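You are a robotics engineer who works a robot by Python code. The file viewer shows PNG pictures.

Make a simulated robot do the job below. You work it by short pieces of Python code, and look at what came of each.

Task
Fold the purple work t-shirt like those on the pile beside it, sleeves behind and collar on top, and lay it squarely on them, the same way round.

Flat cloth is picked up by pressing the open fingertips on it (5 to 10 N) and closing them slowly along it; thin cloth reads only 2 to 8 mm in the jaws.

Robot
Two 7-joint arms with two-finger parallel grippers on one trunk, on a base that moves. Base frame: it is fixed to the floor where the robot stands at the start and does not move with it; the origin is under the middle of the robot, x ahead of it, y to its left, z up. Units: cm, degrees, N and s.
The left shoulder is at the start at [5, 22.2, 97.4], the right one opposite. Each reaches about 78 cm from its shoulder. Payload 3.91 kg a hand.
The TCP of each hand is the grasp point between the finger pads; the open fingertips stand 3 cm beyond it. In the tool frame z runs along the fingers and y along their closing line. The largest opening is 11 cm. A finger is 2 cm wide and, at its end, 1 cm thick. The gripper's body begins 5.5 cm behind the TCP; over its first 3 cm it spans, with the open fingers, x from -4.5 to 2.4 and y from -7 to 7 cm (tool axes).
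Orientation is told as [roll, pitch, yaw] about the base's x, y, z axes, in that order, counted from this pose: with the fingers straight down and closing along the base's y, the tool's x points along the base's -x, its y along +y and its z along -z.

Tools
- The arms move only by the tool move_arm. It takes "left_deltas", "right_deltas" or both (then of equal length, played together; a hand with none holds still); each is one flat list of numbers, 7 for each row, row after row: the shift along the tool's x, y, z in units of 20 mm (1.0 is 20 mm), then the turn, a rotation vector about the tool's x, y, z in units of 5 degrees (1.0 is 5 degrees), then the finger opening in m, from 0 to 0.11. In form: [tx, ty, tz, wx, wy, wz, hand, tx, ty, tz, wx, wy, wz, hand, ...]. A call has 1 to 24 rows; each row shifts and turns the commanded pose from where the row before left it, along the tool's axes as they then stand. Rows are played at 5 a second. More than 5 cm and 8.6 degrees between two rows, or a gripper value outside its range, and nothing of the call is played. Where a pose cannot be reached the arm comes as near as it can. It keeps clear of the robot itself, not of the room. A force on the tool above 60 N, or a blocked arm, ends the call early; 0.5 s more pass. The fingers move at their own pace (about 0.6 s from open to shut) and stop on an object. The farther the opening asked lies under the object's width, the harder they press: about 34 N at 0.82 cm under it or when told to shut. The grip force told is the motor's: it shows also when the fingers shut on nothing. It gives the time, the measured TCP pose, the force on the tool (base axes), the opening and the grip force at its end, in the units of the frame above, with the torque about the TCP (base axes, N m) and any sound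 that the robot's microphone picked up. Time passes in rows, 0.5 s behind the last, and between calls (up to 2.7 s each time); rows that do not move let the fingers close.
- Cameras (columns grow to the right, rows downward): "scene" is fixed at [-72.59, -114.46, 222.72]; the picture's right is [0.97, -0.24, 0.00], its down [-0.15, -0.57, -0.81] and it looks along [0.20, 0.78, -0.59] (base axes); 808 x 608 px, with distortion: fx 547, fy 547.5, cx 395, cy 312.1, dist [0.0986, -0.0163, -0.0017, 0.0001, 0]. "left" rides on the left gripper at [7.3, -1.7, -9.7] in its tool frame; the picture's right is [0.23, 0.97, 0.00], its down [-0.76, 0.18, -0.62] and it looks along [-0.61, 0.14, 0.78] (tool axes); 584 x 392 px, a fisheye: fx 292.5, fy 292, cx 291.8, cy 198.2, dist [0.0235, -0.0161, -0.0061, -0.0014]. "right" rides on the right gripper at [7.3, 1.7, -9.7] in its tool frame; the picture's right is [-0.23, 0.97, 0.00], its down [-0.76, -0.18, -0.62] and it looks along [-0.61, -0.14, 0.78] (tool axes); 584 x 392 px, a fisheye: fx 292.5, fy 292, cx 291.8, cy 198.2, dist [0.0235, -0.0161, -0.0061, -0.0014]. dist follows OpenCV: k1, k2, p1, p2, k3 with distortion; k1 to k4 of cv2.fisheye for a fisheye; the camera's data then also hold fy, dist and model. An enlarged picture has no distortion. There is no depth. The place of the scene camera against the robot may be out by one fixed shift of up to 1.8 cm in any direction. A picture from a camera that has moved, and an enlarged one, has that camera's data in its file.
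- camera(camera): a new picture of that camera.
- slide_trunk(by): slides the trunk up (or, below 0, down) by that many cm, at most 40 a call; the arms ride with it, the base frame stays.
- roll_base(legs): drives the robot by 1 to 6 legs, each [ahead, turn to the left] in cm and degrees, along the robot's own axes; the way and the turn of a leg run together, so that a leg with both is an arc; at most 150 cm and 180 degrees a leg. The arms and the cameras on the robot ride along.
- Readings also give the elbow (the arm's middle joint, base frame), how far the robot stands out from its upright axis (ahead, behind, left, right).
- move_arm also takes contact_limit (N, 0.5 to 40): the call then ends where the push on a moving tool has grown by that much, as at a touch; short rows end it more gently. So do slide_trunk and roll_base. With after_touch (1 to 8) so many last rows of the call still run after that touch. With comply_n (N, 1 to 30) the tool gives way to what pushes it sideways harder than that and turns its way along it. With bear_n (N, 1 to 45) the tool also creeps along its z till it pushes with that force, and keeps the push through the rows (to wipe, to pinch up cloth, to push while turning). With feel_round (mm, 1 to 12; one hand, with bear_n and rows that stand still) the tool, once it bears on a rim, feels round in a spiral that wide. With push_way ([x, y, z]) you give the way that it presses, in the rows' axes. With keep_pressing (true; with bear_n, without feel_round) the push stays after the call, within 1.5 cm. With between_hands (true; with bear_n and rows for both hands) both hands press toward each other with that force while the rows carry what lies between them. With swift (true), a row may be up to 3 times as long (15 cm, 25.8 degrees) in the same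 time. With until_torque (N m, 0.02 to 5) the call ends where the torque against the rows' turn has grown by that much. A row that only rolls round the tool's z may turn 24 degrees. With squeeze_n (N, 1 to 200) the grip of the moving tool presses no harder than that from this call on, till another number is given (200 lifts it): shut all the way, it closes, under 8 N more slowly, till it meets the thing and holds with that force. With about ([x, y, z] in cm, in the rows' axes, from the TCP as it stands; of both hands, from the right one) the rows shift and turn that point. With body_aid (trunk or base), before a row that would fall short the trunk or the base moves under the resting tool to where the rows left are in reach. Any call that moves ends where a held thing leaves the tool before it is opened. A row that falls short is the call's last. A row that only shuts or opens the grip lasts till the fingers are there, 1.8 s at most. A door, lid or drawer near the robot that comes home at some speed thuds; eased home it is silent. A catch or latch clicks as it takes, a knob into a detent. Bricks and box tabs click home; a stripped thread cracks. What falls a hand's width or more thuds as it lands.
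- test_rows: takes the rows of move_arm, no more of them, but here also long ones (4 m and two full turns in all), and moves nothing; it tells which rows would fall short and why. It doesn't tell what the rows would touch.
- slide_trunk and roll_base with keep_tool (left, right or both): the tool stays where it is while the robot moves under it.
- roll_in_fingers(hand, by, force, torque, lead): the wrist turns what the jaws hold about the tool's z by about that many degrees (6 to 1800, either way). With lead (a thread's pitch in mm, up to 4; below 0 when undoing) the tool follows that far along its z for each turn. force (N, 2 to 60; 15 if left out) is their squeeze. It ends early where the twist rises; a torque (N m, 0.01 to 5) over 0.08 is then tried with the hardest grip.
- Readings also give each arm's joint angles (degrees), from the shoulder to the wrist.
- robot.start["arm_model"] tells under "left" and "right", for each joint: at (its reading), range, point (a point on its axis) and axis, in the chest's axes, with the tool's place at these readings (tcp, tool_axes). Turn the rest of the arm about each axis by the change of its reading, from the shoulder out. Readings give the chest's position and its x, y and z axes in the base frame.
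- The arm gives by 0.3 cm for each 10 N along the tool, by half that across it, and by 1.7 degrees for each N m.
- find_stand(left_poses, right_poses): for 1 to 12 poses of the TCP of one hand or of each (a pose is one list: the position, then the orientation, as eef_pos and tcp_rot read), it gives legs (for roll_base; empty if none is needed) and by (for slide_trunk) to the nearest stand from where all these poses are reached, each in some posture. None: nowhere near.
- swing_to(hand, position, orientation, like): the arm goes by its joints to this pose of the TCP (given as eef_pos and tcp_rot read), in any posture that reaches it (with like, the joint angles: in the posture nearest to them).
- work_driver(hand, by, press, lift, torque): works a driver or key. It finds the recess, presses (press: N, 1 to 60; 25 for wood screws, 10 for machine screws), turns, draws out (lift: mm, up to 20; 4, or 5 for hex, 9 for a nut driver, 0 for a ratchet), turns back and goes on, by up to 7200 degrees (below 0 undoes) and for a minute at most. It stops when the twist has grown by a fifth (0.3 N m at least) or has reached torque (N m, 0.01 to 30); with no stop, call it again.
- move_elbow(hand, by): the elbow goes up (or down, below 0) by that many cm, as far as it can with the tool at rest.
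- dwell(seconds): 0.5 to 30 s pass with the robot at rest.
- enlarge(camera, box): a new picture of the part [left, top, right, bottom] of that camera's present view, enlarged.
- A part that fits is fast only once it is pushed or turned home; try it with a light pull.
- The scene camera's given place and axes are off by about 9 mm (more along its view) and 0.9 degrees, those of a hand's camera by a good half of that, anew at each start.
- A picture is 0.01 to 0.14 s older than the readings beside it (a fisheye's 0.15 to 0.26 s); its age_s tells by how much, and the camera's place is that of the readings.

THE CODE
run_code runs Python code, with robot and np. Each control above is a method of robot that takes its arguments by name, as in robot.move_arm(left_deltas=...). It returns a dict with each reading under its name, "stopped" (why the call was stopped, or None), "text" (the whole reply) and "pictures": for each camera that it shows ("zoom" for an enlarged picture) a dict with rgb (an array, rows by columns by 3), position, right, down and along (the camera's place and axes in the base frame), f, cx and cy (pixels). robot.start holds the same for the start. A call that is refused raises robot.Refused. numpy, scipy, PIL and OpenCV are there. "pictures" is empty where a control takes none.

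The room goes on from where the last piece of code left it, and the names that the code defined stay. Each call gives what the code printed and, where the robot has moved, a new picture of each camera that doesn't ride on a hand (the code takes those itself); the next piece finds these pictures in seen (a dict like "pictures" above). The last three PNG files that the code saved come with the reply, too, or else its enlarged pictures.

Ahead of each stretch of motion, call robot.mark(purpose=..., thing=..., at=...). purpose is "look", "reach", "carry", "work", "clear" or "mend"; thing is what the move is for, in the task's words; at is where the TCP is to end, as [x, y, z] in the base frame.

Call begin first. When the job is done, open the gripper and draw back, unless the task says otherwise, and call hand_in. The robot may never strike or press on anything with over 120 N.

Request:
begin()

```text
The code runs in /workdir/runs/start0.
t: 0.0
left_eef_pos: [49.37, 25.61, 107.82]
left_tcp_rot: [0.1, -0.1, 0.0]
left_ft_force: [0.0, 0.0, 0.0]
left_moment: [0.0, 0.0, 0.0]
left_opening: 11.0
left_grip_force: 0.0
left_joint angles: [140.6, 26.6, -128.3, 57.3, -47.9, 105.6, -158.7]
left_elbow: [23.3, 34.1, 117.7]
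right_eef_pos: [31.24, -13.78, 110.08]
right_tcp_rot: [0.1, 0.0, 0.0]
right_ft_force: [0.0, 0.0, 0.0]
right_moment: [0.0, 0.0, 0.0]
right_opening: 11.0
right_grip_force: 0.0
right_joint angles: [156.0, 33.3, -111.0, 96.5, -35.1, 103.5, -120.5]
right_elbow: [16.2, -37.0, 120.8]
trunk travel left (down, up): [-21.6, 26.7]
robot x, y, heading: [-0.37, -0.06, 0.0]
stands out: [54.0, 29.0, 41.0, 44.0]
chest position: [0.0, -0.0, 97.4]
chest axes: [[1.0, 0.0, 0.0], [0.0, 1.0, 0.0], [0.0, 0.0, 1.0]]
at 0 s; pictures: scene
```

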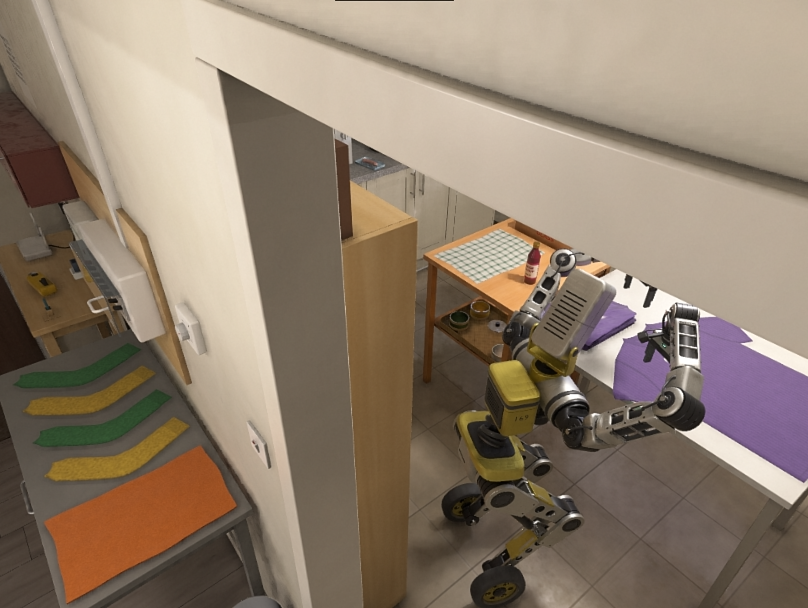

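```python
from PIL import Image
import cv2, json
def save(p,name):
    Image.fromarray(p['rgb'].astype(np.uint8)).save(name)
r=robot.enlarge(camera='scene',box=[560,240,808,520]); save(r['pictures']['zoom'],'z.png'); Z0=r['pictures']['zoom']
L0=robot.camera(camera='left')['pictures']['left']; R0=robot.camera(camera='right')['pictures']['right']
for n,p in (('l',L0),('r',R0)):
    Image.fromarray(p['rgb']).resize((1168,784),Image.LANCZOS).save(n+'.png')
    print({k:v for k,v in p.items() if k!='rgb'})
print({k:v for k,v in Z0.items() if k!='rgb'})
print(robot.start.keys()); print(robot.start['arm_model'])
```

```text
{'position': array([ 42.16,  23.89, 117.47]), 'right': array([-2.270e-01,  9.739e-01,  8.000e-04]), 'down': array([0.7601, 0.1767, 0.6253]), 'along': array([ 0.6088,  0.1425, -0.7803]), 'f': 292.5, 'cx': 291.8, 'cy': 198.2, 'fy': 292.0, 'dist': array([ 0.0235, -0.0161, -0.0061, -0.0014]), 'model': 'fisheye', 'age_s': 0.168}
{'position': array([ 24.02, -12.11, 119.76]), 'right': array([0.2286, 0.9736, 0.0014]), 'down': array([ 0.7617, -0.1798,  0.6226]), 'along': array([ 0.6063, -0.1412, -0.7825]), 'f': 292.5, 'cx': 291.8, 'cy': 198.2, 'fy': 292.0, 'dist': array([ 0.0235, -0.0161, -0.0061, -0.0014]), 'model': 'fisheye', 'age_s': 0.22}
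{'position': array([ -72.59, -114.46,  222.72]), 'right': array([ 0.9695, -0.245 ,  0.    ]), 'down': array([-0.1451, -0.5743, -0.8057]), 'along': array([ 0.1974,  0.7811, -0.5923]), 'f': 1212.1, 'cx': -79.8, 'cy': 157.5, 'age_s': 0.04}
dict_keys(['stopped', 'text', 't', 'left_eef_pos', 'left_tcp_rot', 'left_ft_force', 'left_moment', 'left_opening', 'left_grip_force', 'left_joint angles', 'left_elbow', 'right_eef_pos', 'right_tcp_rot', 'right_ft_force', 'right_moment', 'right_opening', 'right_grip_force', 'right_joint angles', 'right_elbow', 'trunk travel left (down, up)', 'robot x, y, heading', 'stands out', 'chest position', 'chest axes', 'pictures', 'arm_model'])
{'left': {'at': [140.61, 26.59, -128.25, 57.33, -47.86, 105.62, -158.71], 'range': [[-66.0, 170.0], [-23.0, 147.0], [-147.0, 147.0], [2.0, 144.0], [-164.0, 164.0], [-115.0, 115.0], [-172.0, 172.0]], 'point': [[5.0, 15.78, 0.0], [5.0, 22.22, 0.0], [10.07, 26.22, 6.17], [23.29, 34.14, 20.32], [31.76, 32.43, 24.12], [49.32, 25.59, 29.42], [49.33, 25.59, 23.92]], 'axis': [[0.0, -1.0, 0.0], [-0.7728, 0.0, 0.6346], [-0.5675, -0.4476, -0.6911], [0.431, 0.5537, -0.7125], [-0.8969, 0.3495, -0.2709], [0.3626, 0.9319, 0.0018], [-0.0023, -0.001, 1.0]], 'slides': [False, False, False, False, False, False, False], 'tcp': [49.37, 25.61, 10.42], 'tool_axes': [[-1.0, -0.0005, -0.0023], [-0.0005, 1.0, 0.001], [0.0023, 0.001, -1.0]]}, 'right': {'at': [155.95, 33.3, -111.01, 96.47, -35.12, 103.47, -120.51], 'range': [[-66.0, 170.0], [-23.0, 147.0], [-147.0, 147.0], [2.0, 144.0], [-164.0, 164.0], [-115.0, 115.0], [-172.0, 172.0]], 'point': [[5.0, -15.78, 0.0], [5.0, -22.22, 0.0], [8.04, -27.13, 6.81], [16.21, -37.0, 23.36], [21.56, -30.2, 27.1], [31.25, -13.81, 31.68], [31.24, -13.8, 26.18]], 'axis': [[0.0, -1.0, 0.0], [0.9132, 0.0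, -0.4075], [0.3406, -0.549, 0.7633], [-0.7723, 0.2997, 0.5602], [0.4945, 0.8372, 0.2338], [-0.8612, 0.5083, 0.0011], [-0.0005, 0.0014, -1.0]], 'slides': [False, False, False, False, False, False, False], 'tcp': [31.24, -13.78, 12.68], 'tool_axes': [[-1.0, 0.0008, 0.0005], [0.0008, 1.0, 0.0014], [-0.0005, 0.0014, -1.0]]}}
at 0 s; pictures: z.png, l.png, r.png
```

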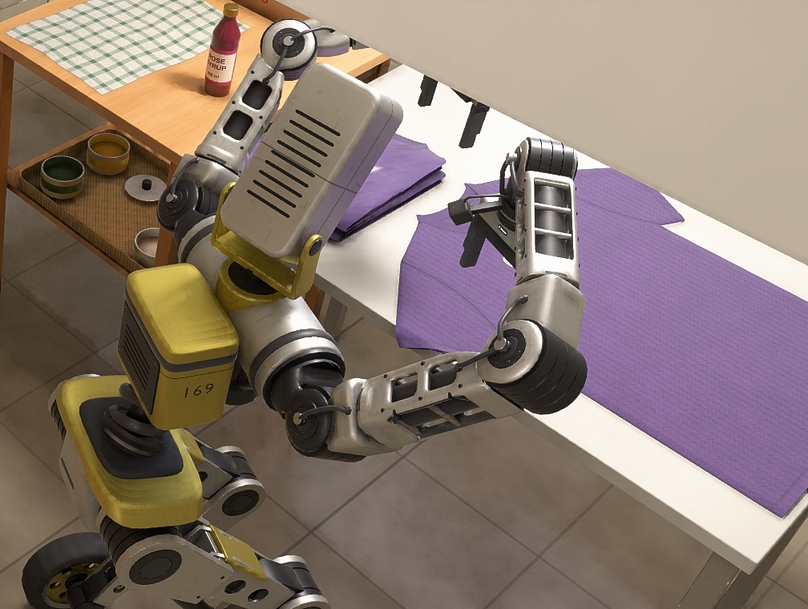

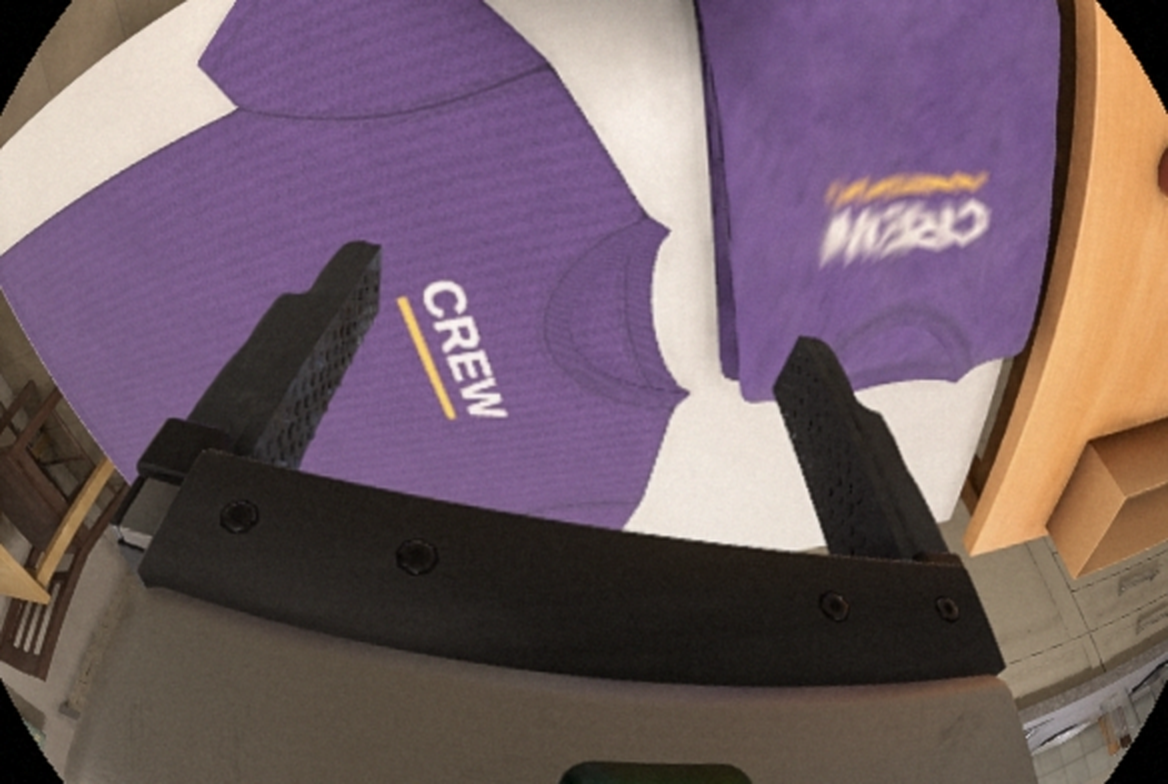

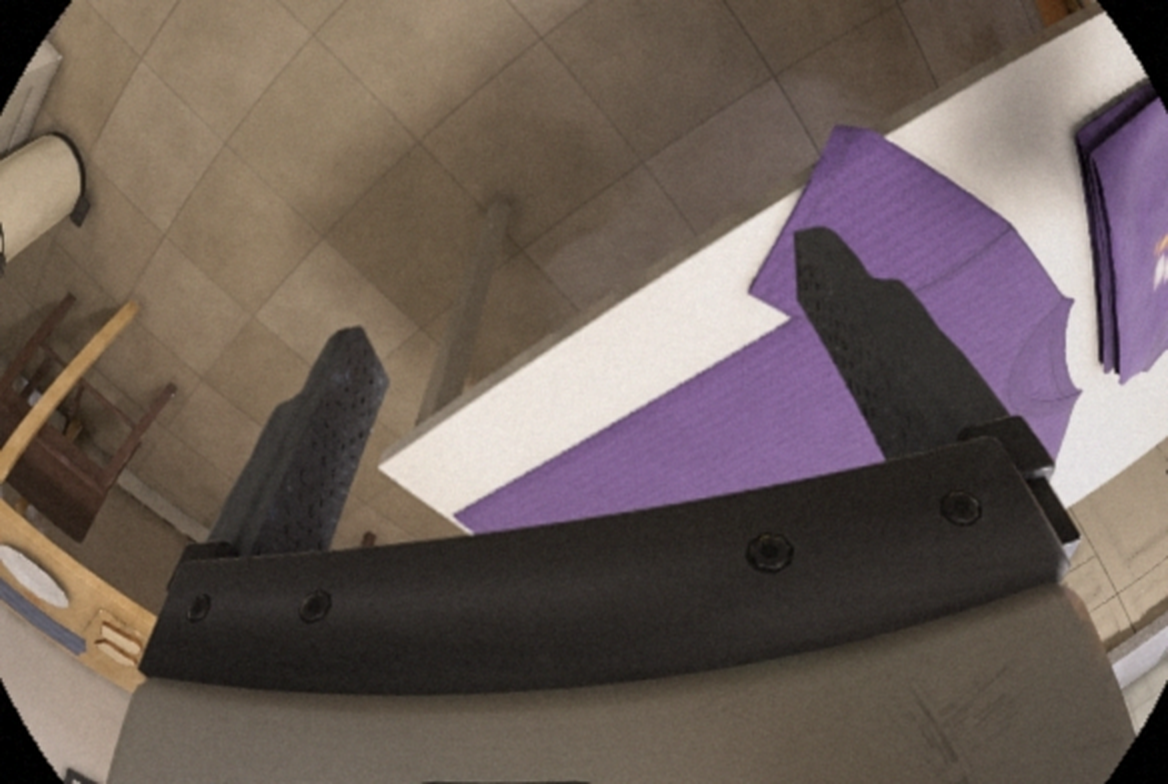

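```python
S0=robot.start['pictures']['scene']
print({k:v for k,v in S0.items() if k!='rgb'})
def proj(p,P):
    P=np.asarray(P,float); d=P-p['position']
    x=d@p['right']; y=d@p['down']; z=d@p['along']
    fy=p.get('fy',p['f'])
    if p.get('model')=='fisheye':
        r=np.hypot(x,y)+1e-12; th=np.arctan2(r,z); k=p['dist']
        td=th*(1+k[0]*th**2+k[1]*th**4+k[2]*th**6+k[3]*th**8)
        u=p['f']*td*x/r+p['cx']; v=fy*td*y/r+p['cy']
        bad=th>1.3
    else:
        a=x/z;b=y/z; bad=z<=0
        if 'dist' in p and p['dist'] is not None:
            k1,k2,p1,p2,k3=p['dist']; r2=a*a+b*b; s=1+k1*r2+k2*r2**2+k3*r2**3
            a,b=a*s+2*p1*a*b+p2*(r2+2*a*a), b*s+p1*(r2+2*b*b)+2*p2*a*b
            bad=bad|(r2>1.5)
        u=p['f']*a+p['cx']; v=fy*b+p['cy']
    u=np.where(bad,-1e4,u); v=np.where(bad,-1e4,v)
    return np.stack([u,v],-1)
def ray(p,uv):
    fy=p.get('fy',p['f'])
    K=np.array([[p['f'],0,p['cx']],[0,fy,p['cy']],[0,0,1.]])
    pt=np.array(uv,float).reshape(1,1,2)
    if p.get('model')=='fisheye':
        a,b=cv2.fisheye.undistortPoints(pt,K,np.array(p['dist'],float)).ravel()
    elif 'dist' in p and p['dist'] is not None:
        a,b=cv2.undistortPoints(pt,K,np.array(p['dist'],float)).ravel()
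    else:
        a=(uv[0]-p['cx'])/p['f']; b=(uv[1]-p['cy'])/fy
    d=a*p['right']+b*p['down']+p['along']; return d/np.linalg.norm(d)
def onz(p,uv,z):
    d=ray(p,uv); return p['position']+d*(z-p['position'][2])/d[2]
def tri(*obs):
    A=np.zeros((3,3));b=np.zeros(3)
    for p,uv in obs:
        d=ray(p,uv); M=np.eye(3)-np.outer(d,d); A+=M; b+=M@p['position']
    X=np.linalg.solve(A,b)
    return X,[float(np.linalg.norm(np.cross(X-p['position'],ray(p,uv)))) for p,uv in obs]
h=lambda u,v:((u+.5)/2-.5,(v+.5)/2-.5)
print('collar near',tri((L0,h(670,231)),(R0,h(1074,299)),(Z0,(417,214))))
print('collar near',tri((L0,h(670,231)),(R0,h(1074,299))))
print('collar far',tri((L0,h(690,393)),(R0,h(1082,391))))
print('armpit',tri((L0,h(238,107)),(R0,h(791,318))))
print('sleeve',tri((L0,h(198,64)),(R0,h(749,291))))
print('table corner',tri((Z0,(751,571)),(R0,h(379,467))))
print('hem corner',tri((Z0,(783,517)),(R0,h(454,516)),(L0,h(-2,258))))
```

```text
{'position': array([ -72.59, -114.46,  222.72]), 'right': array([ 0.9695, -0.245 ,  0.    ]), 'down': array([-0.1451, -0.5743, -0.8057]), 'along': array([ 0.1974,  0.7811, -0.5923]), 'f': 547.0, 'cx': 395.0, 'cy': 312.1, 'fy': 547.5, 'dist': array([ 0.0986, -0.0163, -0.0017,  0.0001,  0.    ]), 'model': 'radial', 'age_s': 0.04}
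collar near (array([56.48953134, 32.20955851, 80.27732863]), [1.1692925831817174, 2.296900549151141, 2.9205527210822426])
collar near (array([56.84056682, 34.13301696, 76.46579462]), [0.27714476565966467, 0.2771447656596595])
collar far (array([71.24005515, 40.64321824, 76.46081625]), [0.2744928661334611, 0.2744928661334514])
armpit (array([ 5.28105661e+01, -1.31970869e-02,  7.67848320e+01]), [0.013902572121250371, 0.013902572121233])
sleeve (array([49.32094304, -3.71066844, 76.98008857]), [0.08147276189736363, 0.08147276189736682])
table corner (array([ 63.02937236, -44.43121684,  76.64125314]), [0.9038444317103868, 0.9038444317103537])
hem corner (array([ 71.83816923, -38.65630363,  76.82410357]), [2.6635467863219158, 0.5707419564424671, 2.127783214573884])
at 0 s; pictures: none, as the robot has not moved
```

```python
def ortho(p,z,o=(0,0),ang=0,ar=(10,130),br=(-60,90),s=7,grid=10,name=None):
    # picture up = +a, left = +b
    c,sn=np.cos(np.radians(ang)),np.sin(np.radians(ang))
    H=int((ar[1]-ar[0])*s); W=int((br[1]-br[0])*s)
    A=ar[1]-(np.arange(H)+.5)/s; B=br[1]-(np.arange(W)+.5)/s
    BB,AA=np.meshgrid(B,A)
    P=np.stack([o[0]+c*AA-sn*BB,o[1]+sn*AA+c*BB,np.full_like(AA,z)],-1)
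    uv=proj(p,P).astype(np.float32)
    im=cv2.remap(np.ascontiguousarray(p['rgb']),uv[...,0],uv[...,1],cv2.INTER_CUBIC)
    if grid:
        ov=im.copy()
        for a in np.arange(np.ceil(ar[0]/grid)*grid,ar[1]+.01,grid):
            v=int(round((ar[1]-a)*s-.5)); cv2.line(ov,(0,v),(W,v),(0,255,255),1)
        for b in np.arange(np.ceil(br[0]/grid)*grid,br[1]+.01,grid):
            u=int(round((br[1]-b)*s-.5)); cv2.line(ov,(u,0),(u,H),(0,255,255),1)
        im=cv2.addWeighted(im,.65,ov,.35,0)
        for a in np.arange(np.ceil(ar[0]/grid)*grid,ar[1]+.01,grid):
            v=int(round((ar[1]-a)*s-.5)); cv2.putText(im,'%g'%a,(2,v-2),0,.45,(255,0,0),1,cv2.LINE_AA)
        for b in np.arange(np.ceil(br[0]/grid)*grid,br[1]+.01,grid):
            u=int(round((br[1]-b)*s-.5)); cv2.putText(im,'%g'%b,(u+2,12),0,.45,(255,0,0),1,cv2.LINE_AA)
    if name: Image.fromarray(im).save(name)
    return im
ortho(L0,76.6,name='a.png');ortho(R0,76.6,name='b.png');ortho(Z0,76.6,name='c.png');
```

```text
at 0 s; pictures: a.png, b.png, c.png
```

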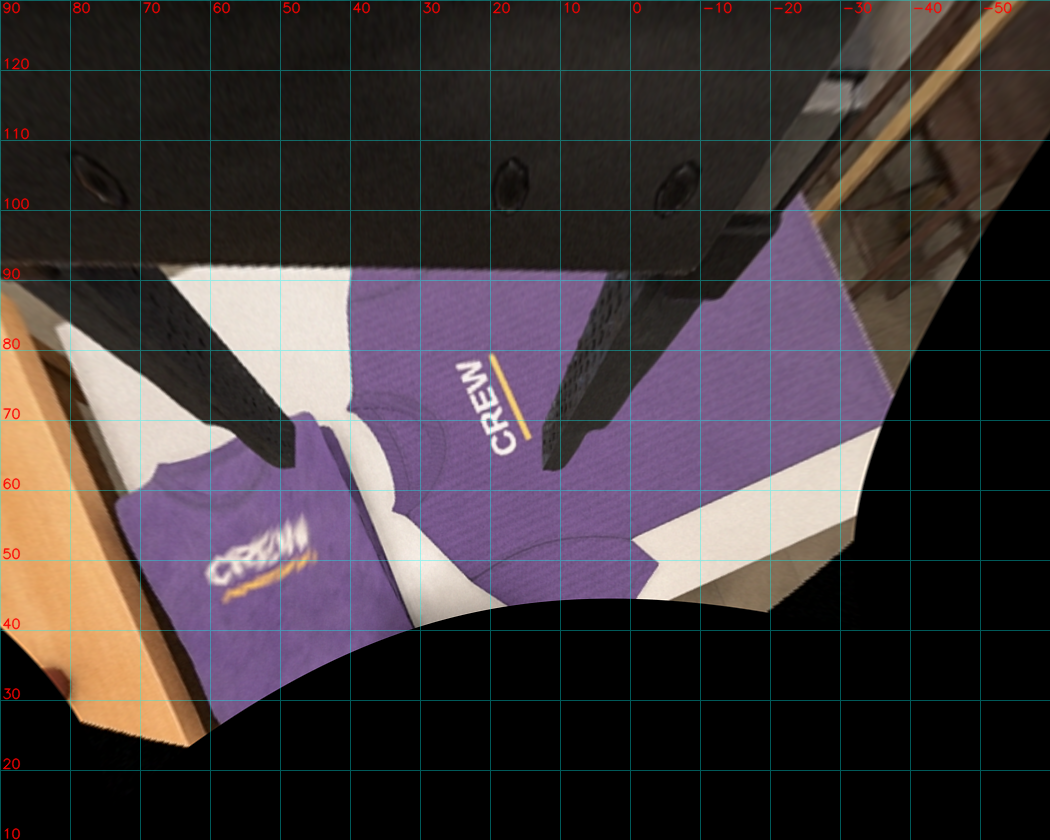

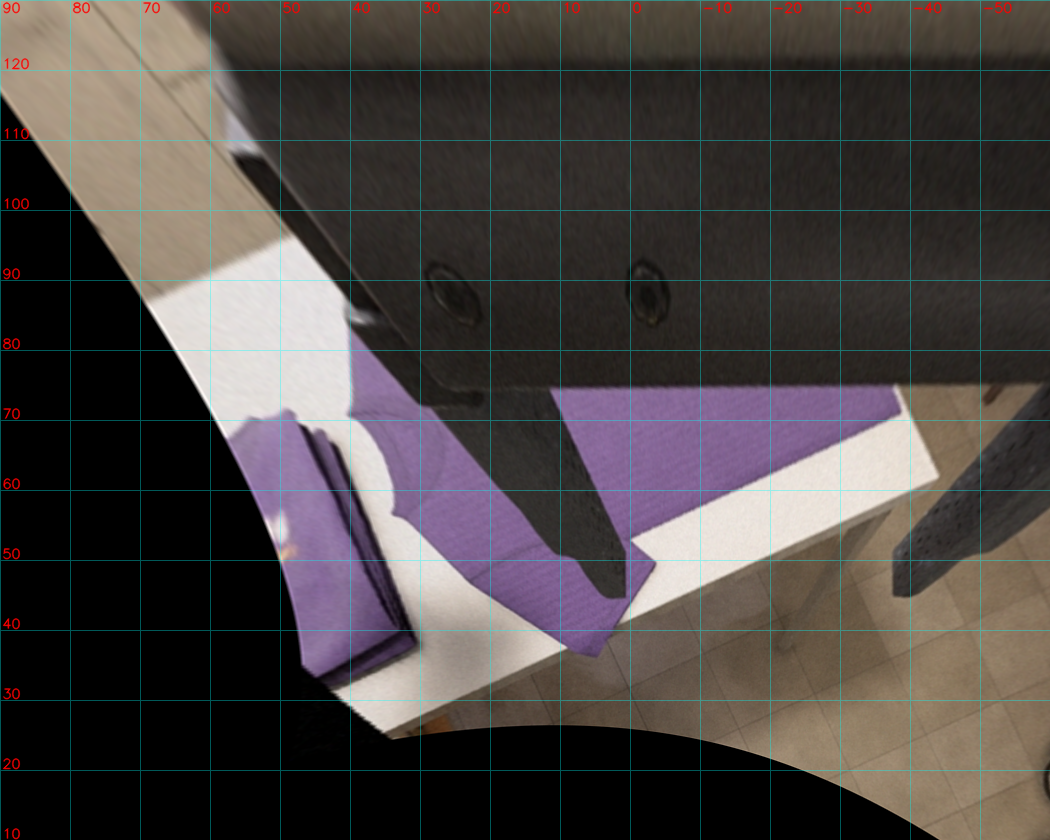

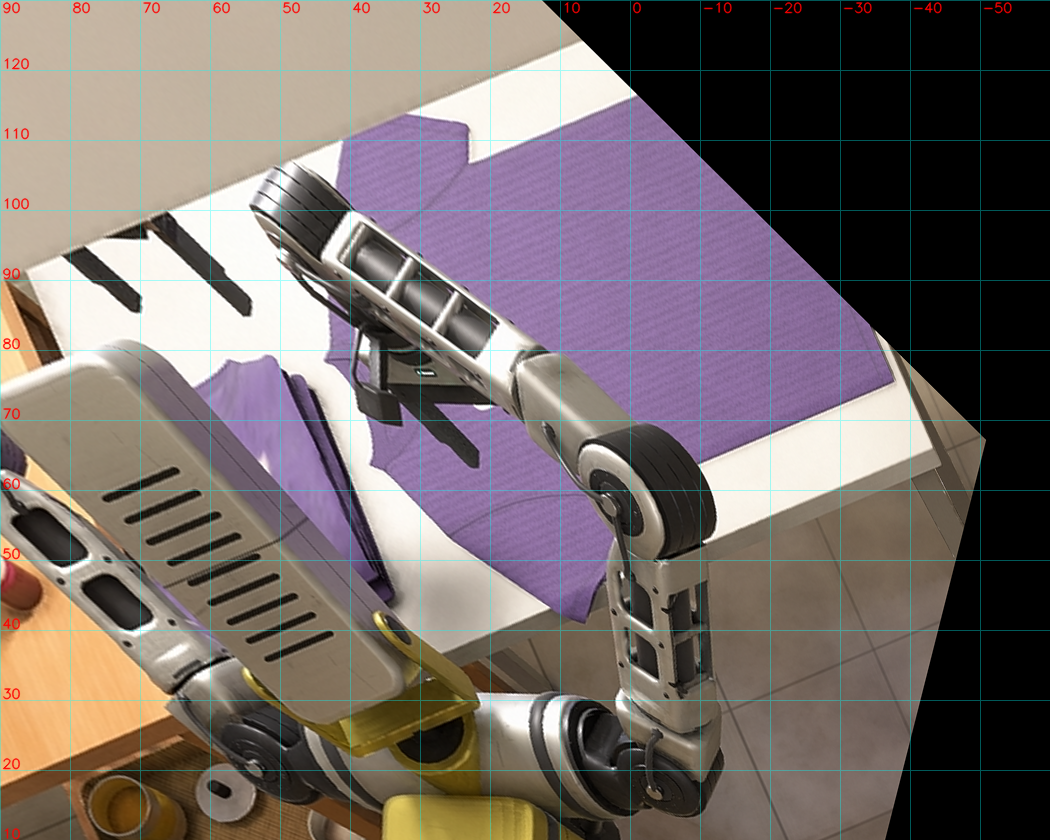

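```python
z1=robot.enlarge(camera='left',box=[250,80,400,220])['pictures']['zoom']; save(z1,'a.png')
z2=robot.enlarge(camera='right',box=[480,20,584,210])['pictures']['zoom']; save(z2,'b.png')
z3=robot.enlarge(camera='scene',box=[575,285,675,410])['pictures']['zoom']; save(z3,'c.png')
```

```text
at 0 s; pictures: a.png, b.png, c.png
```

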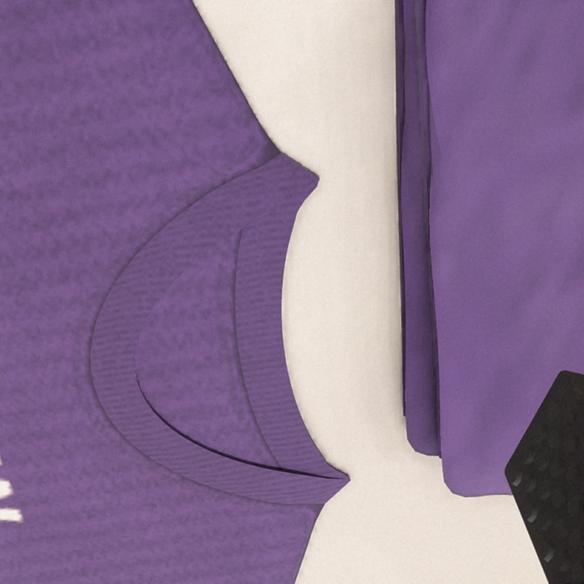

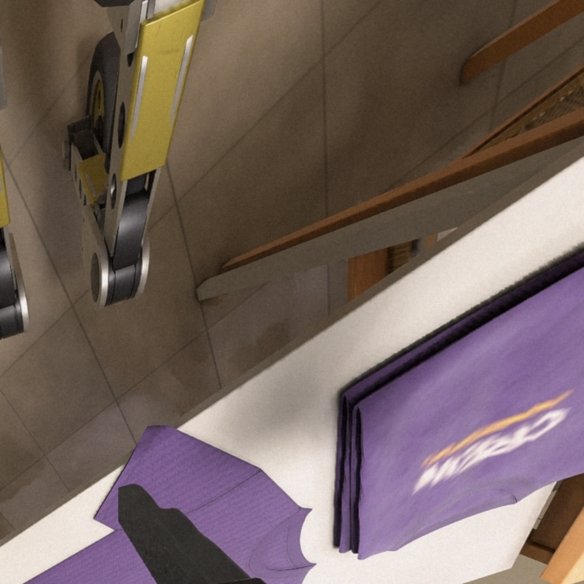

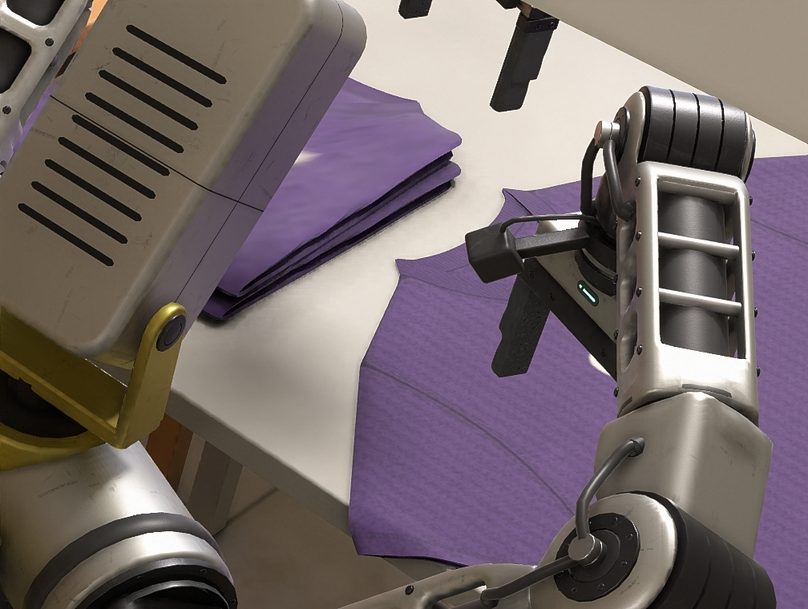

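```python
print({k:v for k,v in z2.items() if k!='rgb'})
z4=robot.enlarge(camera='left',box=[330,0,560,220])['pictures']['zoom']; save(z4,'a.png')
print({k:v for k,v in z4.items() if k!='rgb'})
ANG=25.0
def T2B(a,b,z=None):
    c,s=np.cos(np.radians(ANG)),np.sin(np.radians(ANG))
    return np.array([c*a-s*b,s*a+c*b]+([] if z is None else [z]))
def B2T(P):
    c,s=np.cos(np.radians(ANG)),np.sin(np.radians(ANG))
    P=np.asarray(P,float); Q=P.copy(); Q[...,0]=c*P[...,0]+s*P[...,1]; Q[...,1]=-s*P[...,0]+c*P[...,1]; return Q
ortho(L0,76.7,ang=ANG,ar=(25,120),br=(-75,50),s=9,grid=5,name='b.png')
ortho(R0,76.7,ang=ANG,ar=(25,120),br=(-75,50),s=9,grid=5,name='c.png');
```

```text
{'position': array([ 24.02, -12.11, 119.76]), 'right': array([0.2286, 0.9736, 0.0014]), 'down': array([ 0.7617, -0.1798,  0.6226]), 'along': array([ 0.6063, -0.1412, -0.7825]), 'f': 264.6, 'cx': 16.5, 'cy': 567.1, 'age_s': 0.22}
{'position': array([ 42.16,  23.89, 117.47]), 'right': array([-2.270e-01,  9.739e-01,  8.000e-04]), 'down': array([0.7601, 0.1767, 0.6253]), 'along': array([ 0.6088,  0.1425, -0.7803]), 'f': 259.5, 'cx': 27.3, 'cy': 556.3, 'age_s': 0.168}
at 0 s; pictures: a.png, b.png, c.png
```

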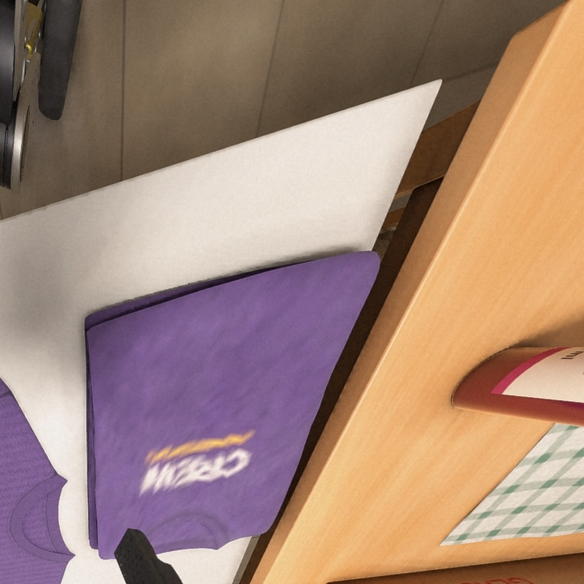

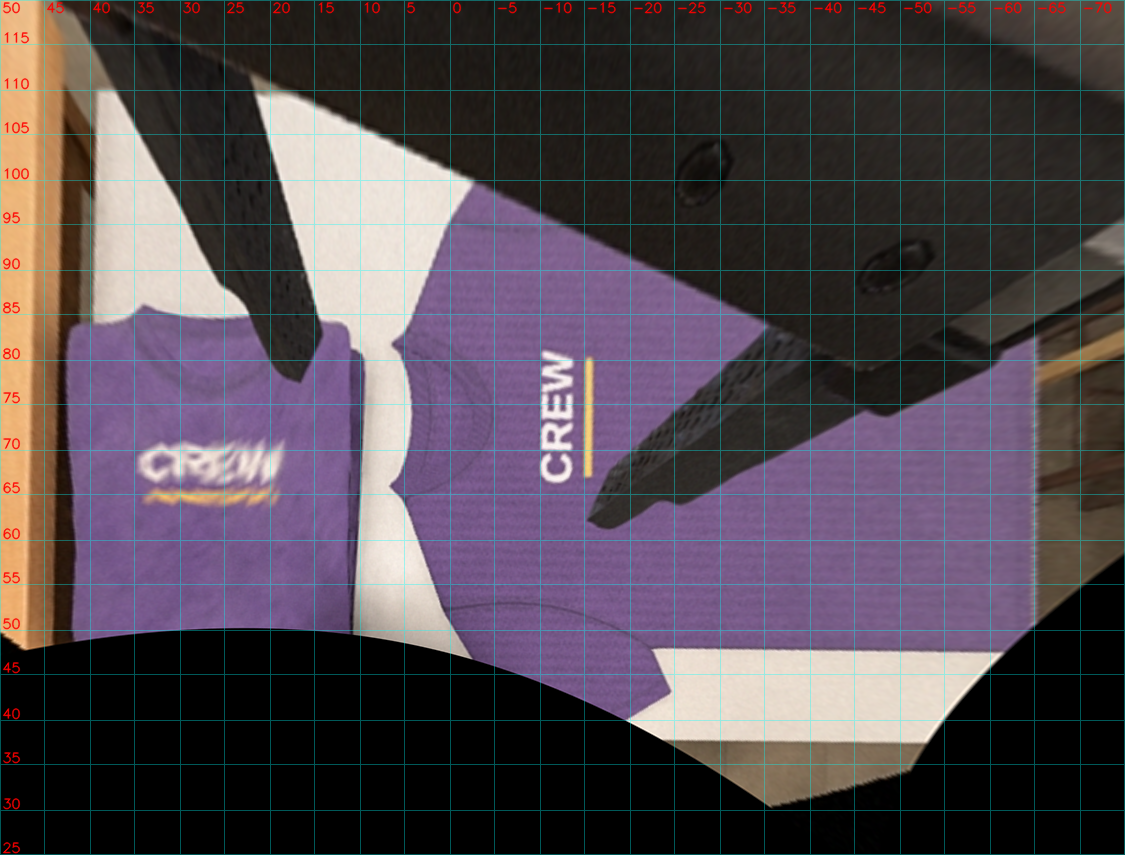

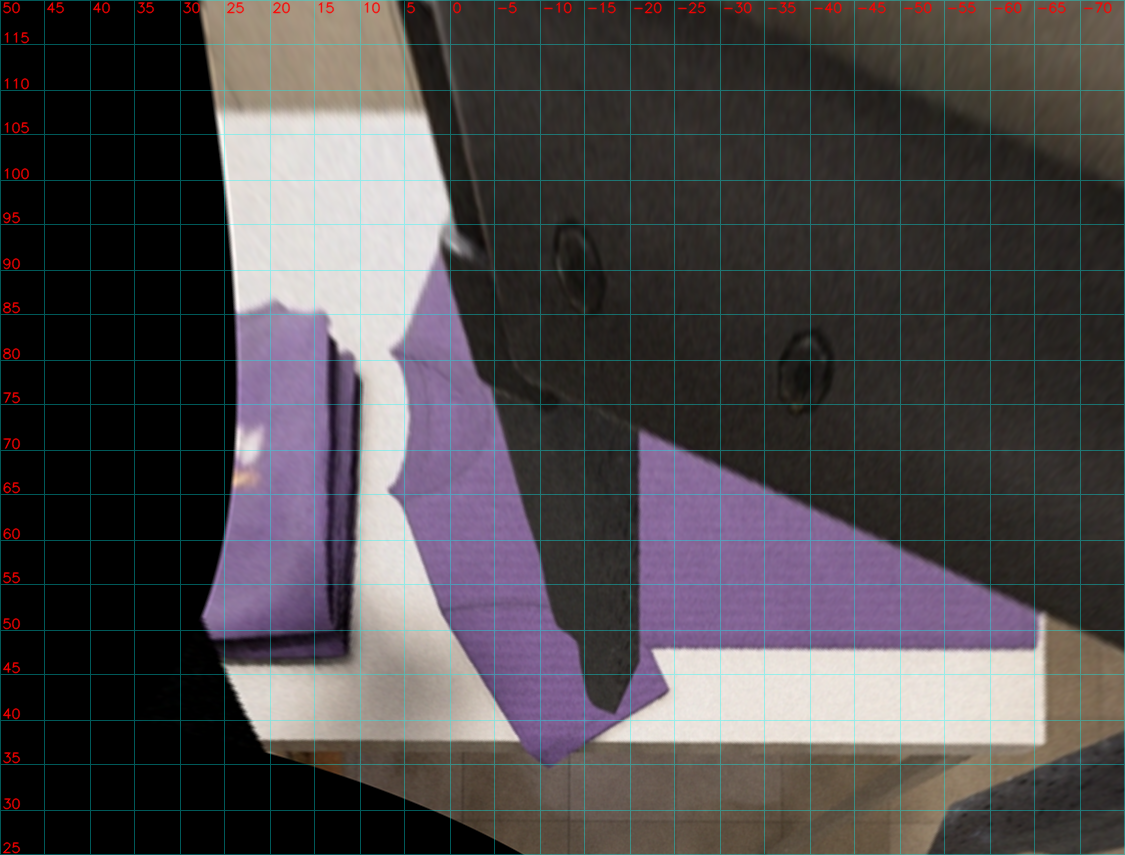

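```python
for n,o in dict(far_r=((z4,(103,557)),(z2,(361,559))),near_r=((z4,(87,330)),(z2,(358,408))),collarL=((z4,(218,549)),(z2,(517,504))),bar=((z4,(253,434)),(z2,(569,394))),bar2=((z4,(148,459)),(z2,(423,462)))).items():
    X,e=tri(*o); print(n,B2T(X).round(1),np.round(e,2))
for uv in [(441,79),(0,218)]: print(B2T(onz(z4,uv,76.5)).round(1))
ortho(z4,80,ang=ANG,ar=(35,95),br=(0,50),s=14,grid=5,name='a.png')
ortho(z2,80,ang=ANG,ar=(35,95),br=(0,50),s=14,grid=5,name='b.png')
z5=robot.enlarge(camera='scene',box=[690,300,808,520])['pictures']['zoom']; save(z5,'c.png')
```

```text
far_r [80.9 11.6 79.7] [0.19 0.19]
near_r [48.1 10.5 80.2] [0.03 0.03]
collarL [84.9 33.5 78. ] [0.22 0.22]
bar [63.5 32.2 79.5] [0.1 0.1]
bar2 [64.  18.7 79.2] [0.3 0.3]
[38.4 40.5 76.5]
[37.9  3.3 76.5]
at 0 s; pictures: a.png, b.png, c.png
```

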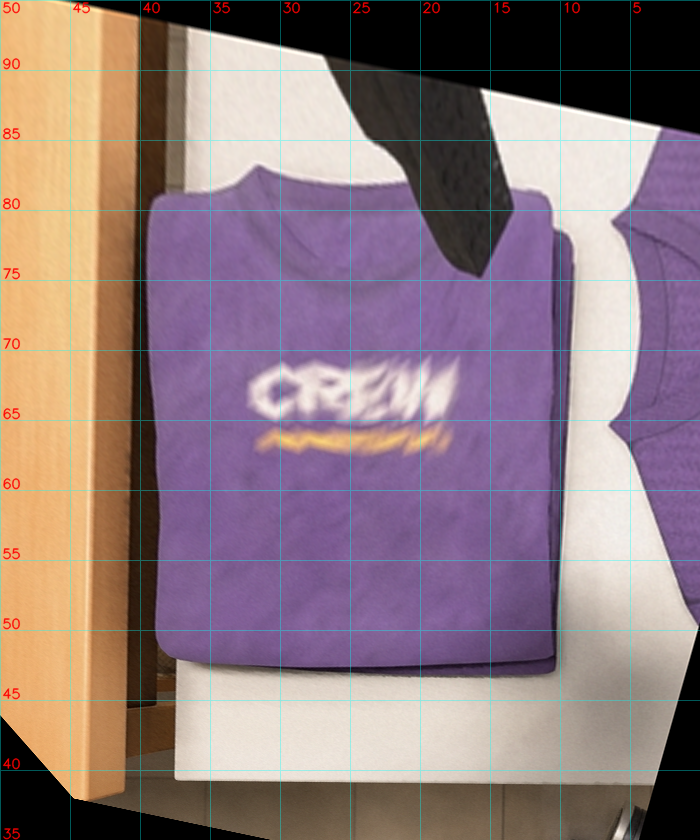

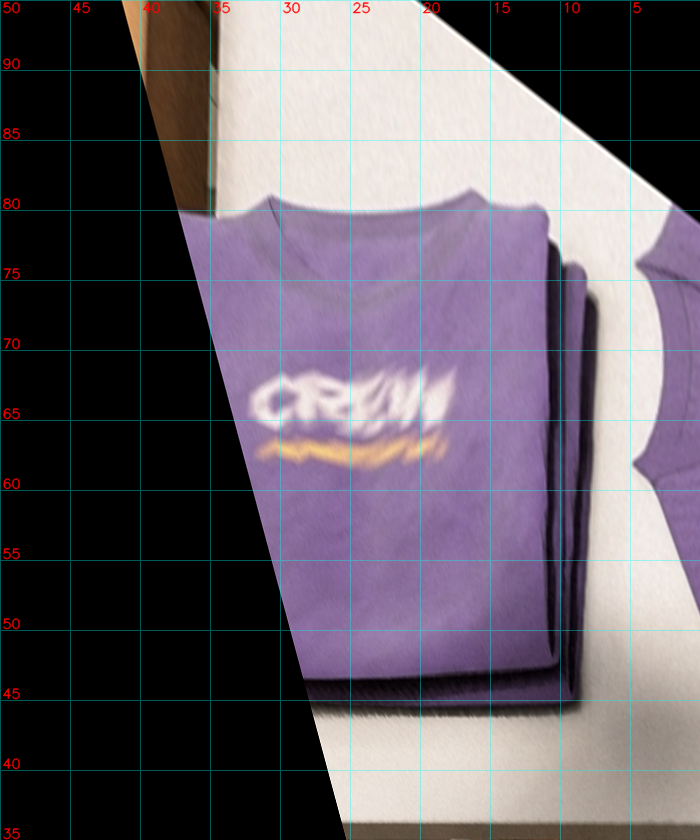

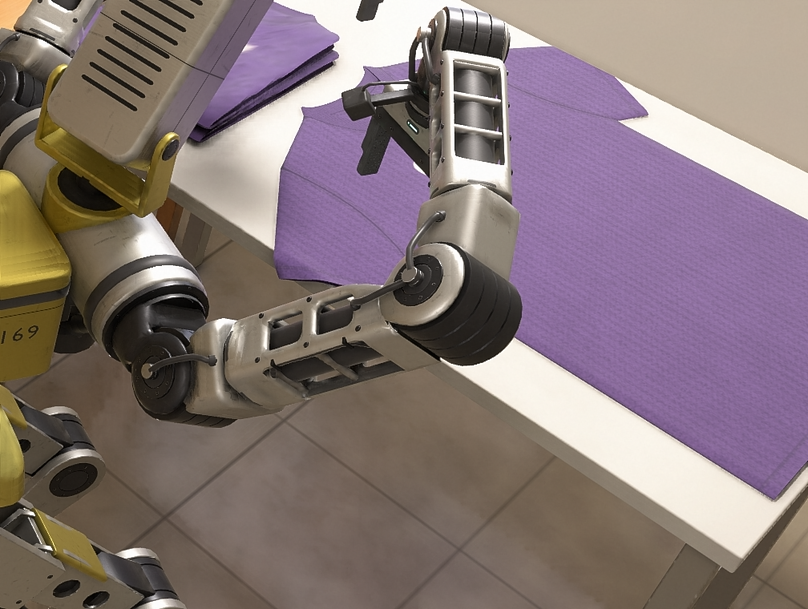

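```python
import time, os
print(os.cpu_count())
z6=robot.enlarge(camera='scene',box=[420,300,700,608])['pictures']['zoom']; save(z6,'a.png')
z7=robot.enlarge(camera='right',box=[400,0,584,120])['pictures']['zoom']; save(z7,'b.png')
z8=robot.enlarge(camera='left',box=[40,0,400,150])['pictures']['zoom']; save(z8,'c.png')
for z in (z6,z7,z8): print(z['f'],z['cx'],z['cy'])
```

```text
2
1107.6 78.8 24.3
314.4 -90.4 674.0
287.4 451.0 494.1
at 0 s; pictures: a.png, b.png, c.png
```

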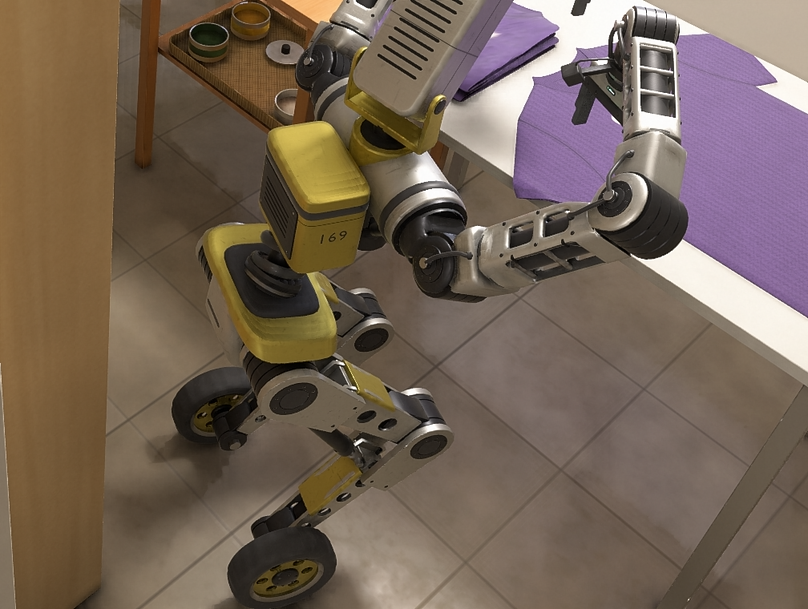

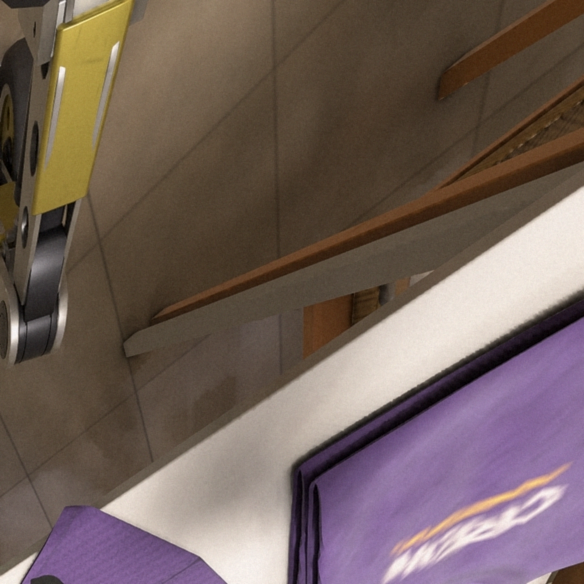

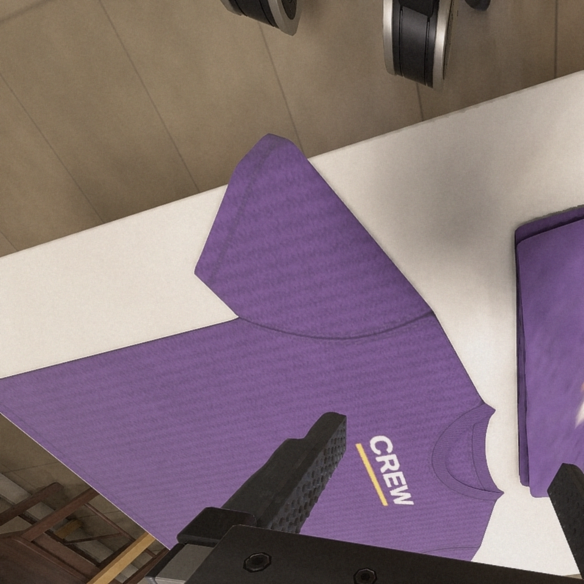

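```python
from scipy.optimize import least_squares
from scipy.spatial.transform import Rotation as Rot
ZT=76.5
for n,uv in dict(collarN=(495,409),collarF=(504,493),shoulder=(433,311),armpit=(240,317),slv=(194,271),tip=(272,134)).items():
    print(n,B2T(onz(z8,uv,76.7)).round(1))
obs=[(z3,(396,259),T2B(65.8,6.7,76.8)),(z3,(502,188),T2B(81.5,6.6,76.8)),(z3,(360,364),T2B(52.4,0.9,76.7)),
     (z5,(740,571),T2B(37.4,-66.1,76.5)),(z5,(775,498),T2B(47.8,-65.2,76.7)),(z5,(617,121),T2B(99.5,-22.3,76.7)),(z5,(648,117),T2B(104.2,-24.3,76.7)),
     (z3,(508,108),np.array([49.37,25.61-6,104.82])),(z3,(513,374),np.array([31.24,-13.78+6,107.08]))]
def fixcam(p,x):
    R=Rot.from_rotvec(x[:3]).as_matrix(); q=dict(p)
    for k in ('right','down','along'): q[k]=R@p[k]
    q['position']=p['position']+x[3:6]; return q
def res(x):
    return np.concatenate([(proj(fixcam(p,x),P)-uv)/p['f']*250/0.4 for p,uv,P in obs]+[x[3:6]/1.5])
so=least_squares(res,np.zeros(6)); XS=so.x; print(np.degrees(XS[:3]),XS[3:],res(XS).round(1))
SC=lambda p:fixcam(p,XS)
ortho(SC(z5),76.7,ang=ANG,ar=(25,120),br=(-75,50),s=9,grid=5,name='a.png')
print('left knee',tri((z8,(415,80)),(z7,(35,350))))
print('table leg L',B2T(onz(z7,(128,350),0)),'trolley leg',B2T(onz(z7,(440,92),0)),B2T(onz(z7,(155,320),0)))
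print('table leg R',B2T(onz(R0,h(497,205),0)))
print('wheel R',onz(SC(z6),(287,577),11),'knee',onz(SC(z6),(431,444),38))
print('trolley corner',B2T(tri((z4,(515,35)),(SC(Z0),(172,163)))[0]),tri((z4,(515,35)),(SC(Z0),(172,163)))[1])
print('bottle base',B2T(tri((z4,(470,392)),(SC(Z0),(218,88)))[0]))
```

```text
collarN [65.9  6.8 76.7]
collarF [82.   6.6 76.7]
shoulder [52.2  0.8 76.7]
armpit [ 48.  -22.3  76.7]
slv [ 43.  -24.4  76.7]
tip [ 36.  -10.1  76.7]
[-1.14164419  0.14139525  1.17227406] [-0.43189024  0.59662274  0.38679814] [ 0.4  0.8  0.7  0.7  0.5  0.6  0.  -2.4 -0.1  3.8 -0.3 -0.7 -0.8 -1.4
  0.1 -0.3 -0.5 -1.1 -0.3  0.4  0.3]
left knee (array([19.48938131, 12.87381486, 36.48302049]), [0.6529152291573969, 0.6529152291574019])
table leg L [40.75768248 34.52341647  0.        ] trolley leg [41.20508559 92.82699753  0.        ] [39.34980492 41.48686971  0.        ]
table leg R [ 38.69236065 -62.01596762   0.        ]
wheel R [-10.53811028 -22.01261169  11.        ] knee [ 16.37011401 -16.71675589  38.        ]
trolley corner [38.24939047 42.89996667 79.43936438] [0.7405961181278449, 0.7405961181278315]
bottle base [62.79952037 53.50675947 81.89882826]
at 0 s; pictures: a.png
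```

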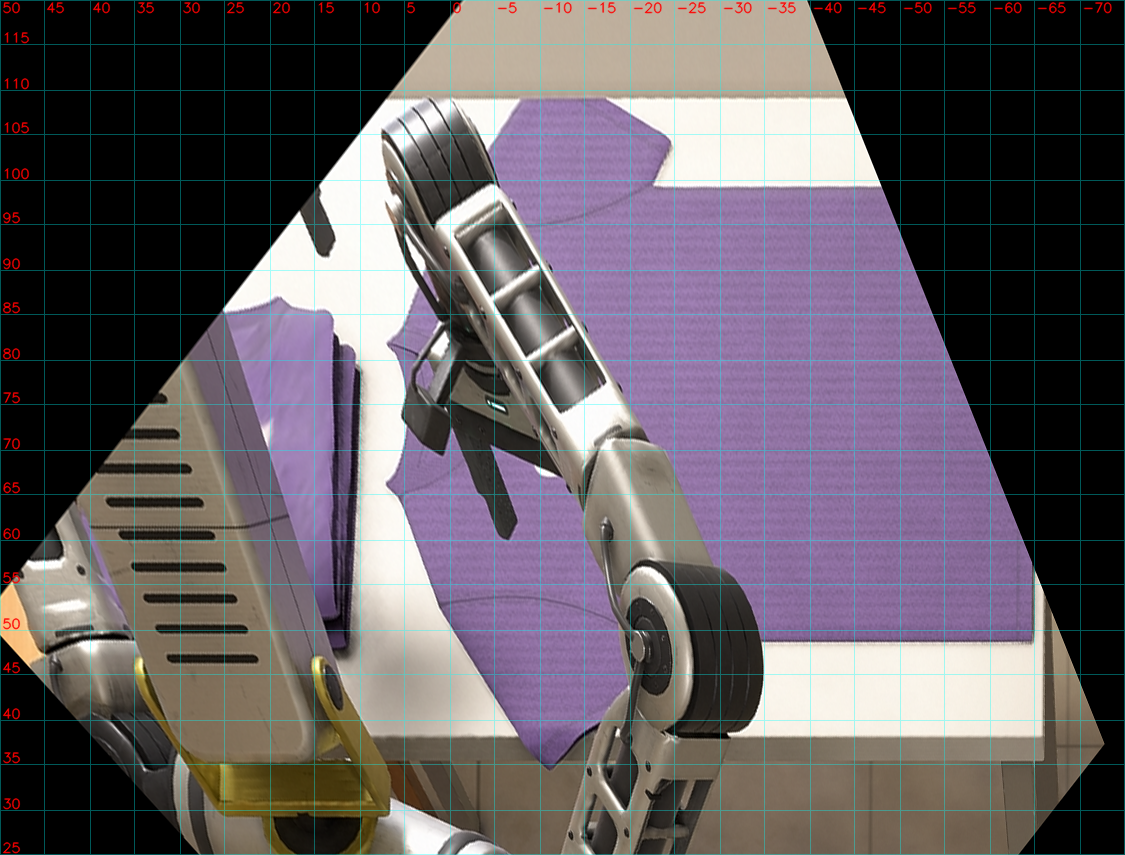

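```python
print('cabinet foot',B2T(onz(SC(z6),(100,592),0)),onz(SC(z6),(100,592),0))
R0m=np.diag([-1.,1,-1])
def rpy2R(r): return Rot.from_euler('xyz',r,degrees=True).as_matrix()@R0m
def R2rpy(R): return Rot.from_matrix(R@R0m).as_euler('xyz',degrees=True)
RT=Rot.from_euler('z',ANG,degrees=True).as_matrix()
def Rtool(yaw,ta=0,tb=0):
    # yaw in table frame; ta: fingers lean toward +a; tb: fingers lean toward +b
    return RT@Rot.from_rotvec(np.radians([tb,-ta,0])).as_matrix()@Rot.from_euler('z',yaw,degrees=True).as_matrix()@R0m
AM=robot.start['arm_model']
def fk(hand,q):
    m=AM[hand]; R=np.eye(3); t=np.zeros(3); pts=[]
    for i in range(7):
        p=np.array(m['point'][i]); pts.append(R@p+t)
        Ri=Rot.from_rotvec(np.array(m['axis'][i])*np.radians(q[i]-m['at'][i])).as_matrix()
        t=R@(p-Ri@p)+t; R=R@Ri
    return R@np.array(m['tcp'])+t, R@np.array(m['tool_axes']).T, pts
def ik(hand,P,R,stand,q0=None,n=1):
    # stand: a,b,heading(table frame),chest z
    Rc=RT@Rot.from_euler('z',stand[2],degrees=True).as_matrix(); c=T2B(stand[0],stand[1],stand[3])
    Pl=Rc.T@(P-c); Rl=Rc.T@R; rg=np.array(AM[hand]['range']); best=None
    rng=np.random.default_rng(0)
    for k in range(n):
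        q=np.array(q0 if (q0 is not None and k==0) else rng.uniform(rg[:,0],rg[:,1]),float); q=np.clip(q,rg[:,0]+3.1,rg[:,1]-3.1); qq=q.copy()
        def f(q):
            p,r,_=fk(hand,q); return np.r_[p-Pl,20*Rot.from_matrix(r@Rl.T).as_rotvec(),0.001*(q-qq)]
        s=least_squares(f,q,bounds=(rg[:,0]+3,rg[:,1]-3),max_nfev=60)
        e=np.linalg.norm(s.fun[:6])
        if best is None or e<best[0]: best=(e,s.x)
        if e<0.05: break
    return best
st=(19,-31,0,97.4)
qL=[60,40,-60,80,-60,90,90]
for nm,a,z,ta in [('grasp',59.7,79.5,0),('lift',59.7,107,0),('U end',44,81,30),('U2',72,79.5,0),('U2 up',48,105,0),('F up',42,132,0),('F up t',42,132,45),('F end',83,81,20),('F end',88,81,35)]:
    e,q=ik('left',T2B(a,1,z),Rtool(270,ta),st,qL,6); print(nm,round(e,2),q.round(0))
print(robot.find_stand(left_poses=[list(T2B(59.7,0.8,79.5))+list(R2rpy(Rtool(270)))],right_poses=[list(T2B(59.7,-63.2,79.5))+list(R2rpy(Rtool(-270)))]))
```

```text
cabinet foot [-45.35491311   8.21620259   0.        ] [-44.57782819 -11.72140616   0.        ]
grasp 0.0 [ 68.  67. -61. 110. -95. 101. 130.]
lift 0.0 [ 147.   49. -118.   82.  -57.  112.  120.]
U end 6.6 [ 43. 121. -53. 141. -80.  47. 114.]
U2 0.0 [ 80.  47. -72.  75. -99.  99. 116.]
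U2 up 0.0 [ -7. 117.  47. 109. -49. 112. 131.]
F up 9.7 [ 167.  -20.  104.   63. -157. -112. -151.]
F up t 0.0 [ 14. 136.  57.  74. -55. 112. 115.]
F end 0.0 [  84.   38.  -75.   57. -107.   78.  108.]
F end 0.0 [  81.   36.  -73.   54. -113.   62.  108.]
{'stopped': None, 'text': 'legs: [[0.0, -14.0], [30.92, 0.0], [0.0, 14.0]]\nby: -10.0', 'legs': [[0.0, -14.0], [30.92, 0.0], [0.0, 14.0]], 'by': -10.0, 'pictures': {}}
at 0 s; pictures: scene
```

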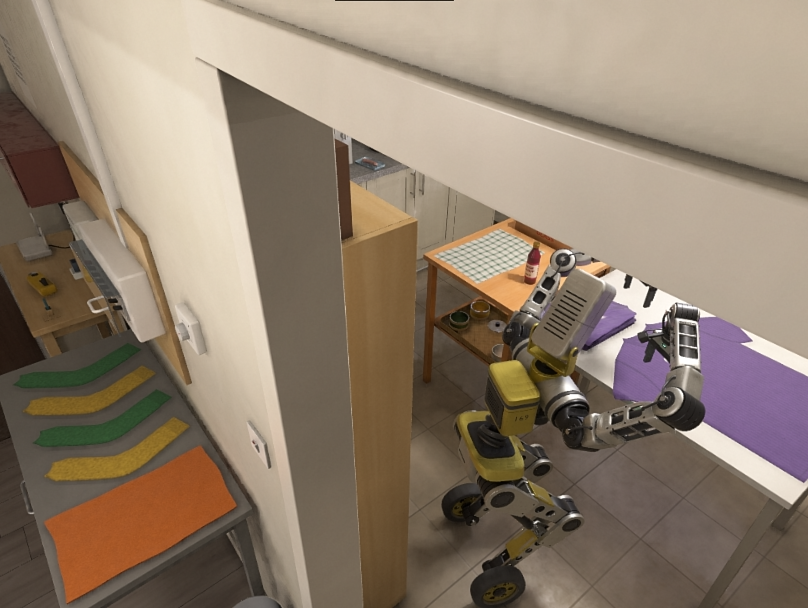

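```python
import shutil,importlib.util,scipy
print([ (n,shutil.which(n)) for n in ('gcc','cc','clang')], [(n,importlib.util.find_spec(n) is not None) for n in ('numba','matplotlib')], scipy.__version__, np.__version__)
print('tip',B2T(tri((z8,(272,134)),(z7,(68,505)),(SC(z3),(358,553)))[0]),tri((z8,(272,134)),(z7,(68,505)),(SC(z3),(358,553)))[1])
z9=robot.enlarge(camera='right',box=[385,45,465,110])['pictures']['zoom']; save(z9,'a.png')
z10=robot.enlarge(camera='right',box=[180,215,260,280])['pictures']['zoom']; save(z10,'b.png')
z11=robot.enlarge(camera='scene',box=[600,360,680,420])['pictures']['zoom']; save(z11,'c.png')
```

```text
[('gcc', None), ('cc', None), ('clang', None)] [('numba', False), ('matplotlib', False)] 1.16.1 2.3.5
tip [ 35.52771354 -10.481375    75.53032181] [0.10981511908620523, 0.24621801908400642, 0.14605674774123714]
at 0 s; pictures: a.png, b.png, c.png
```

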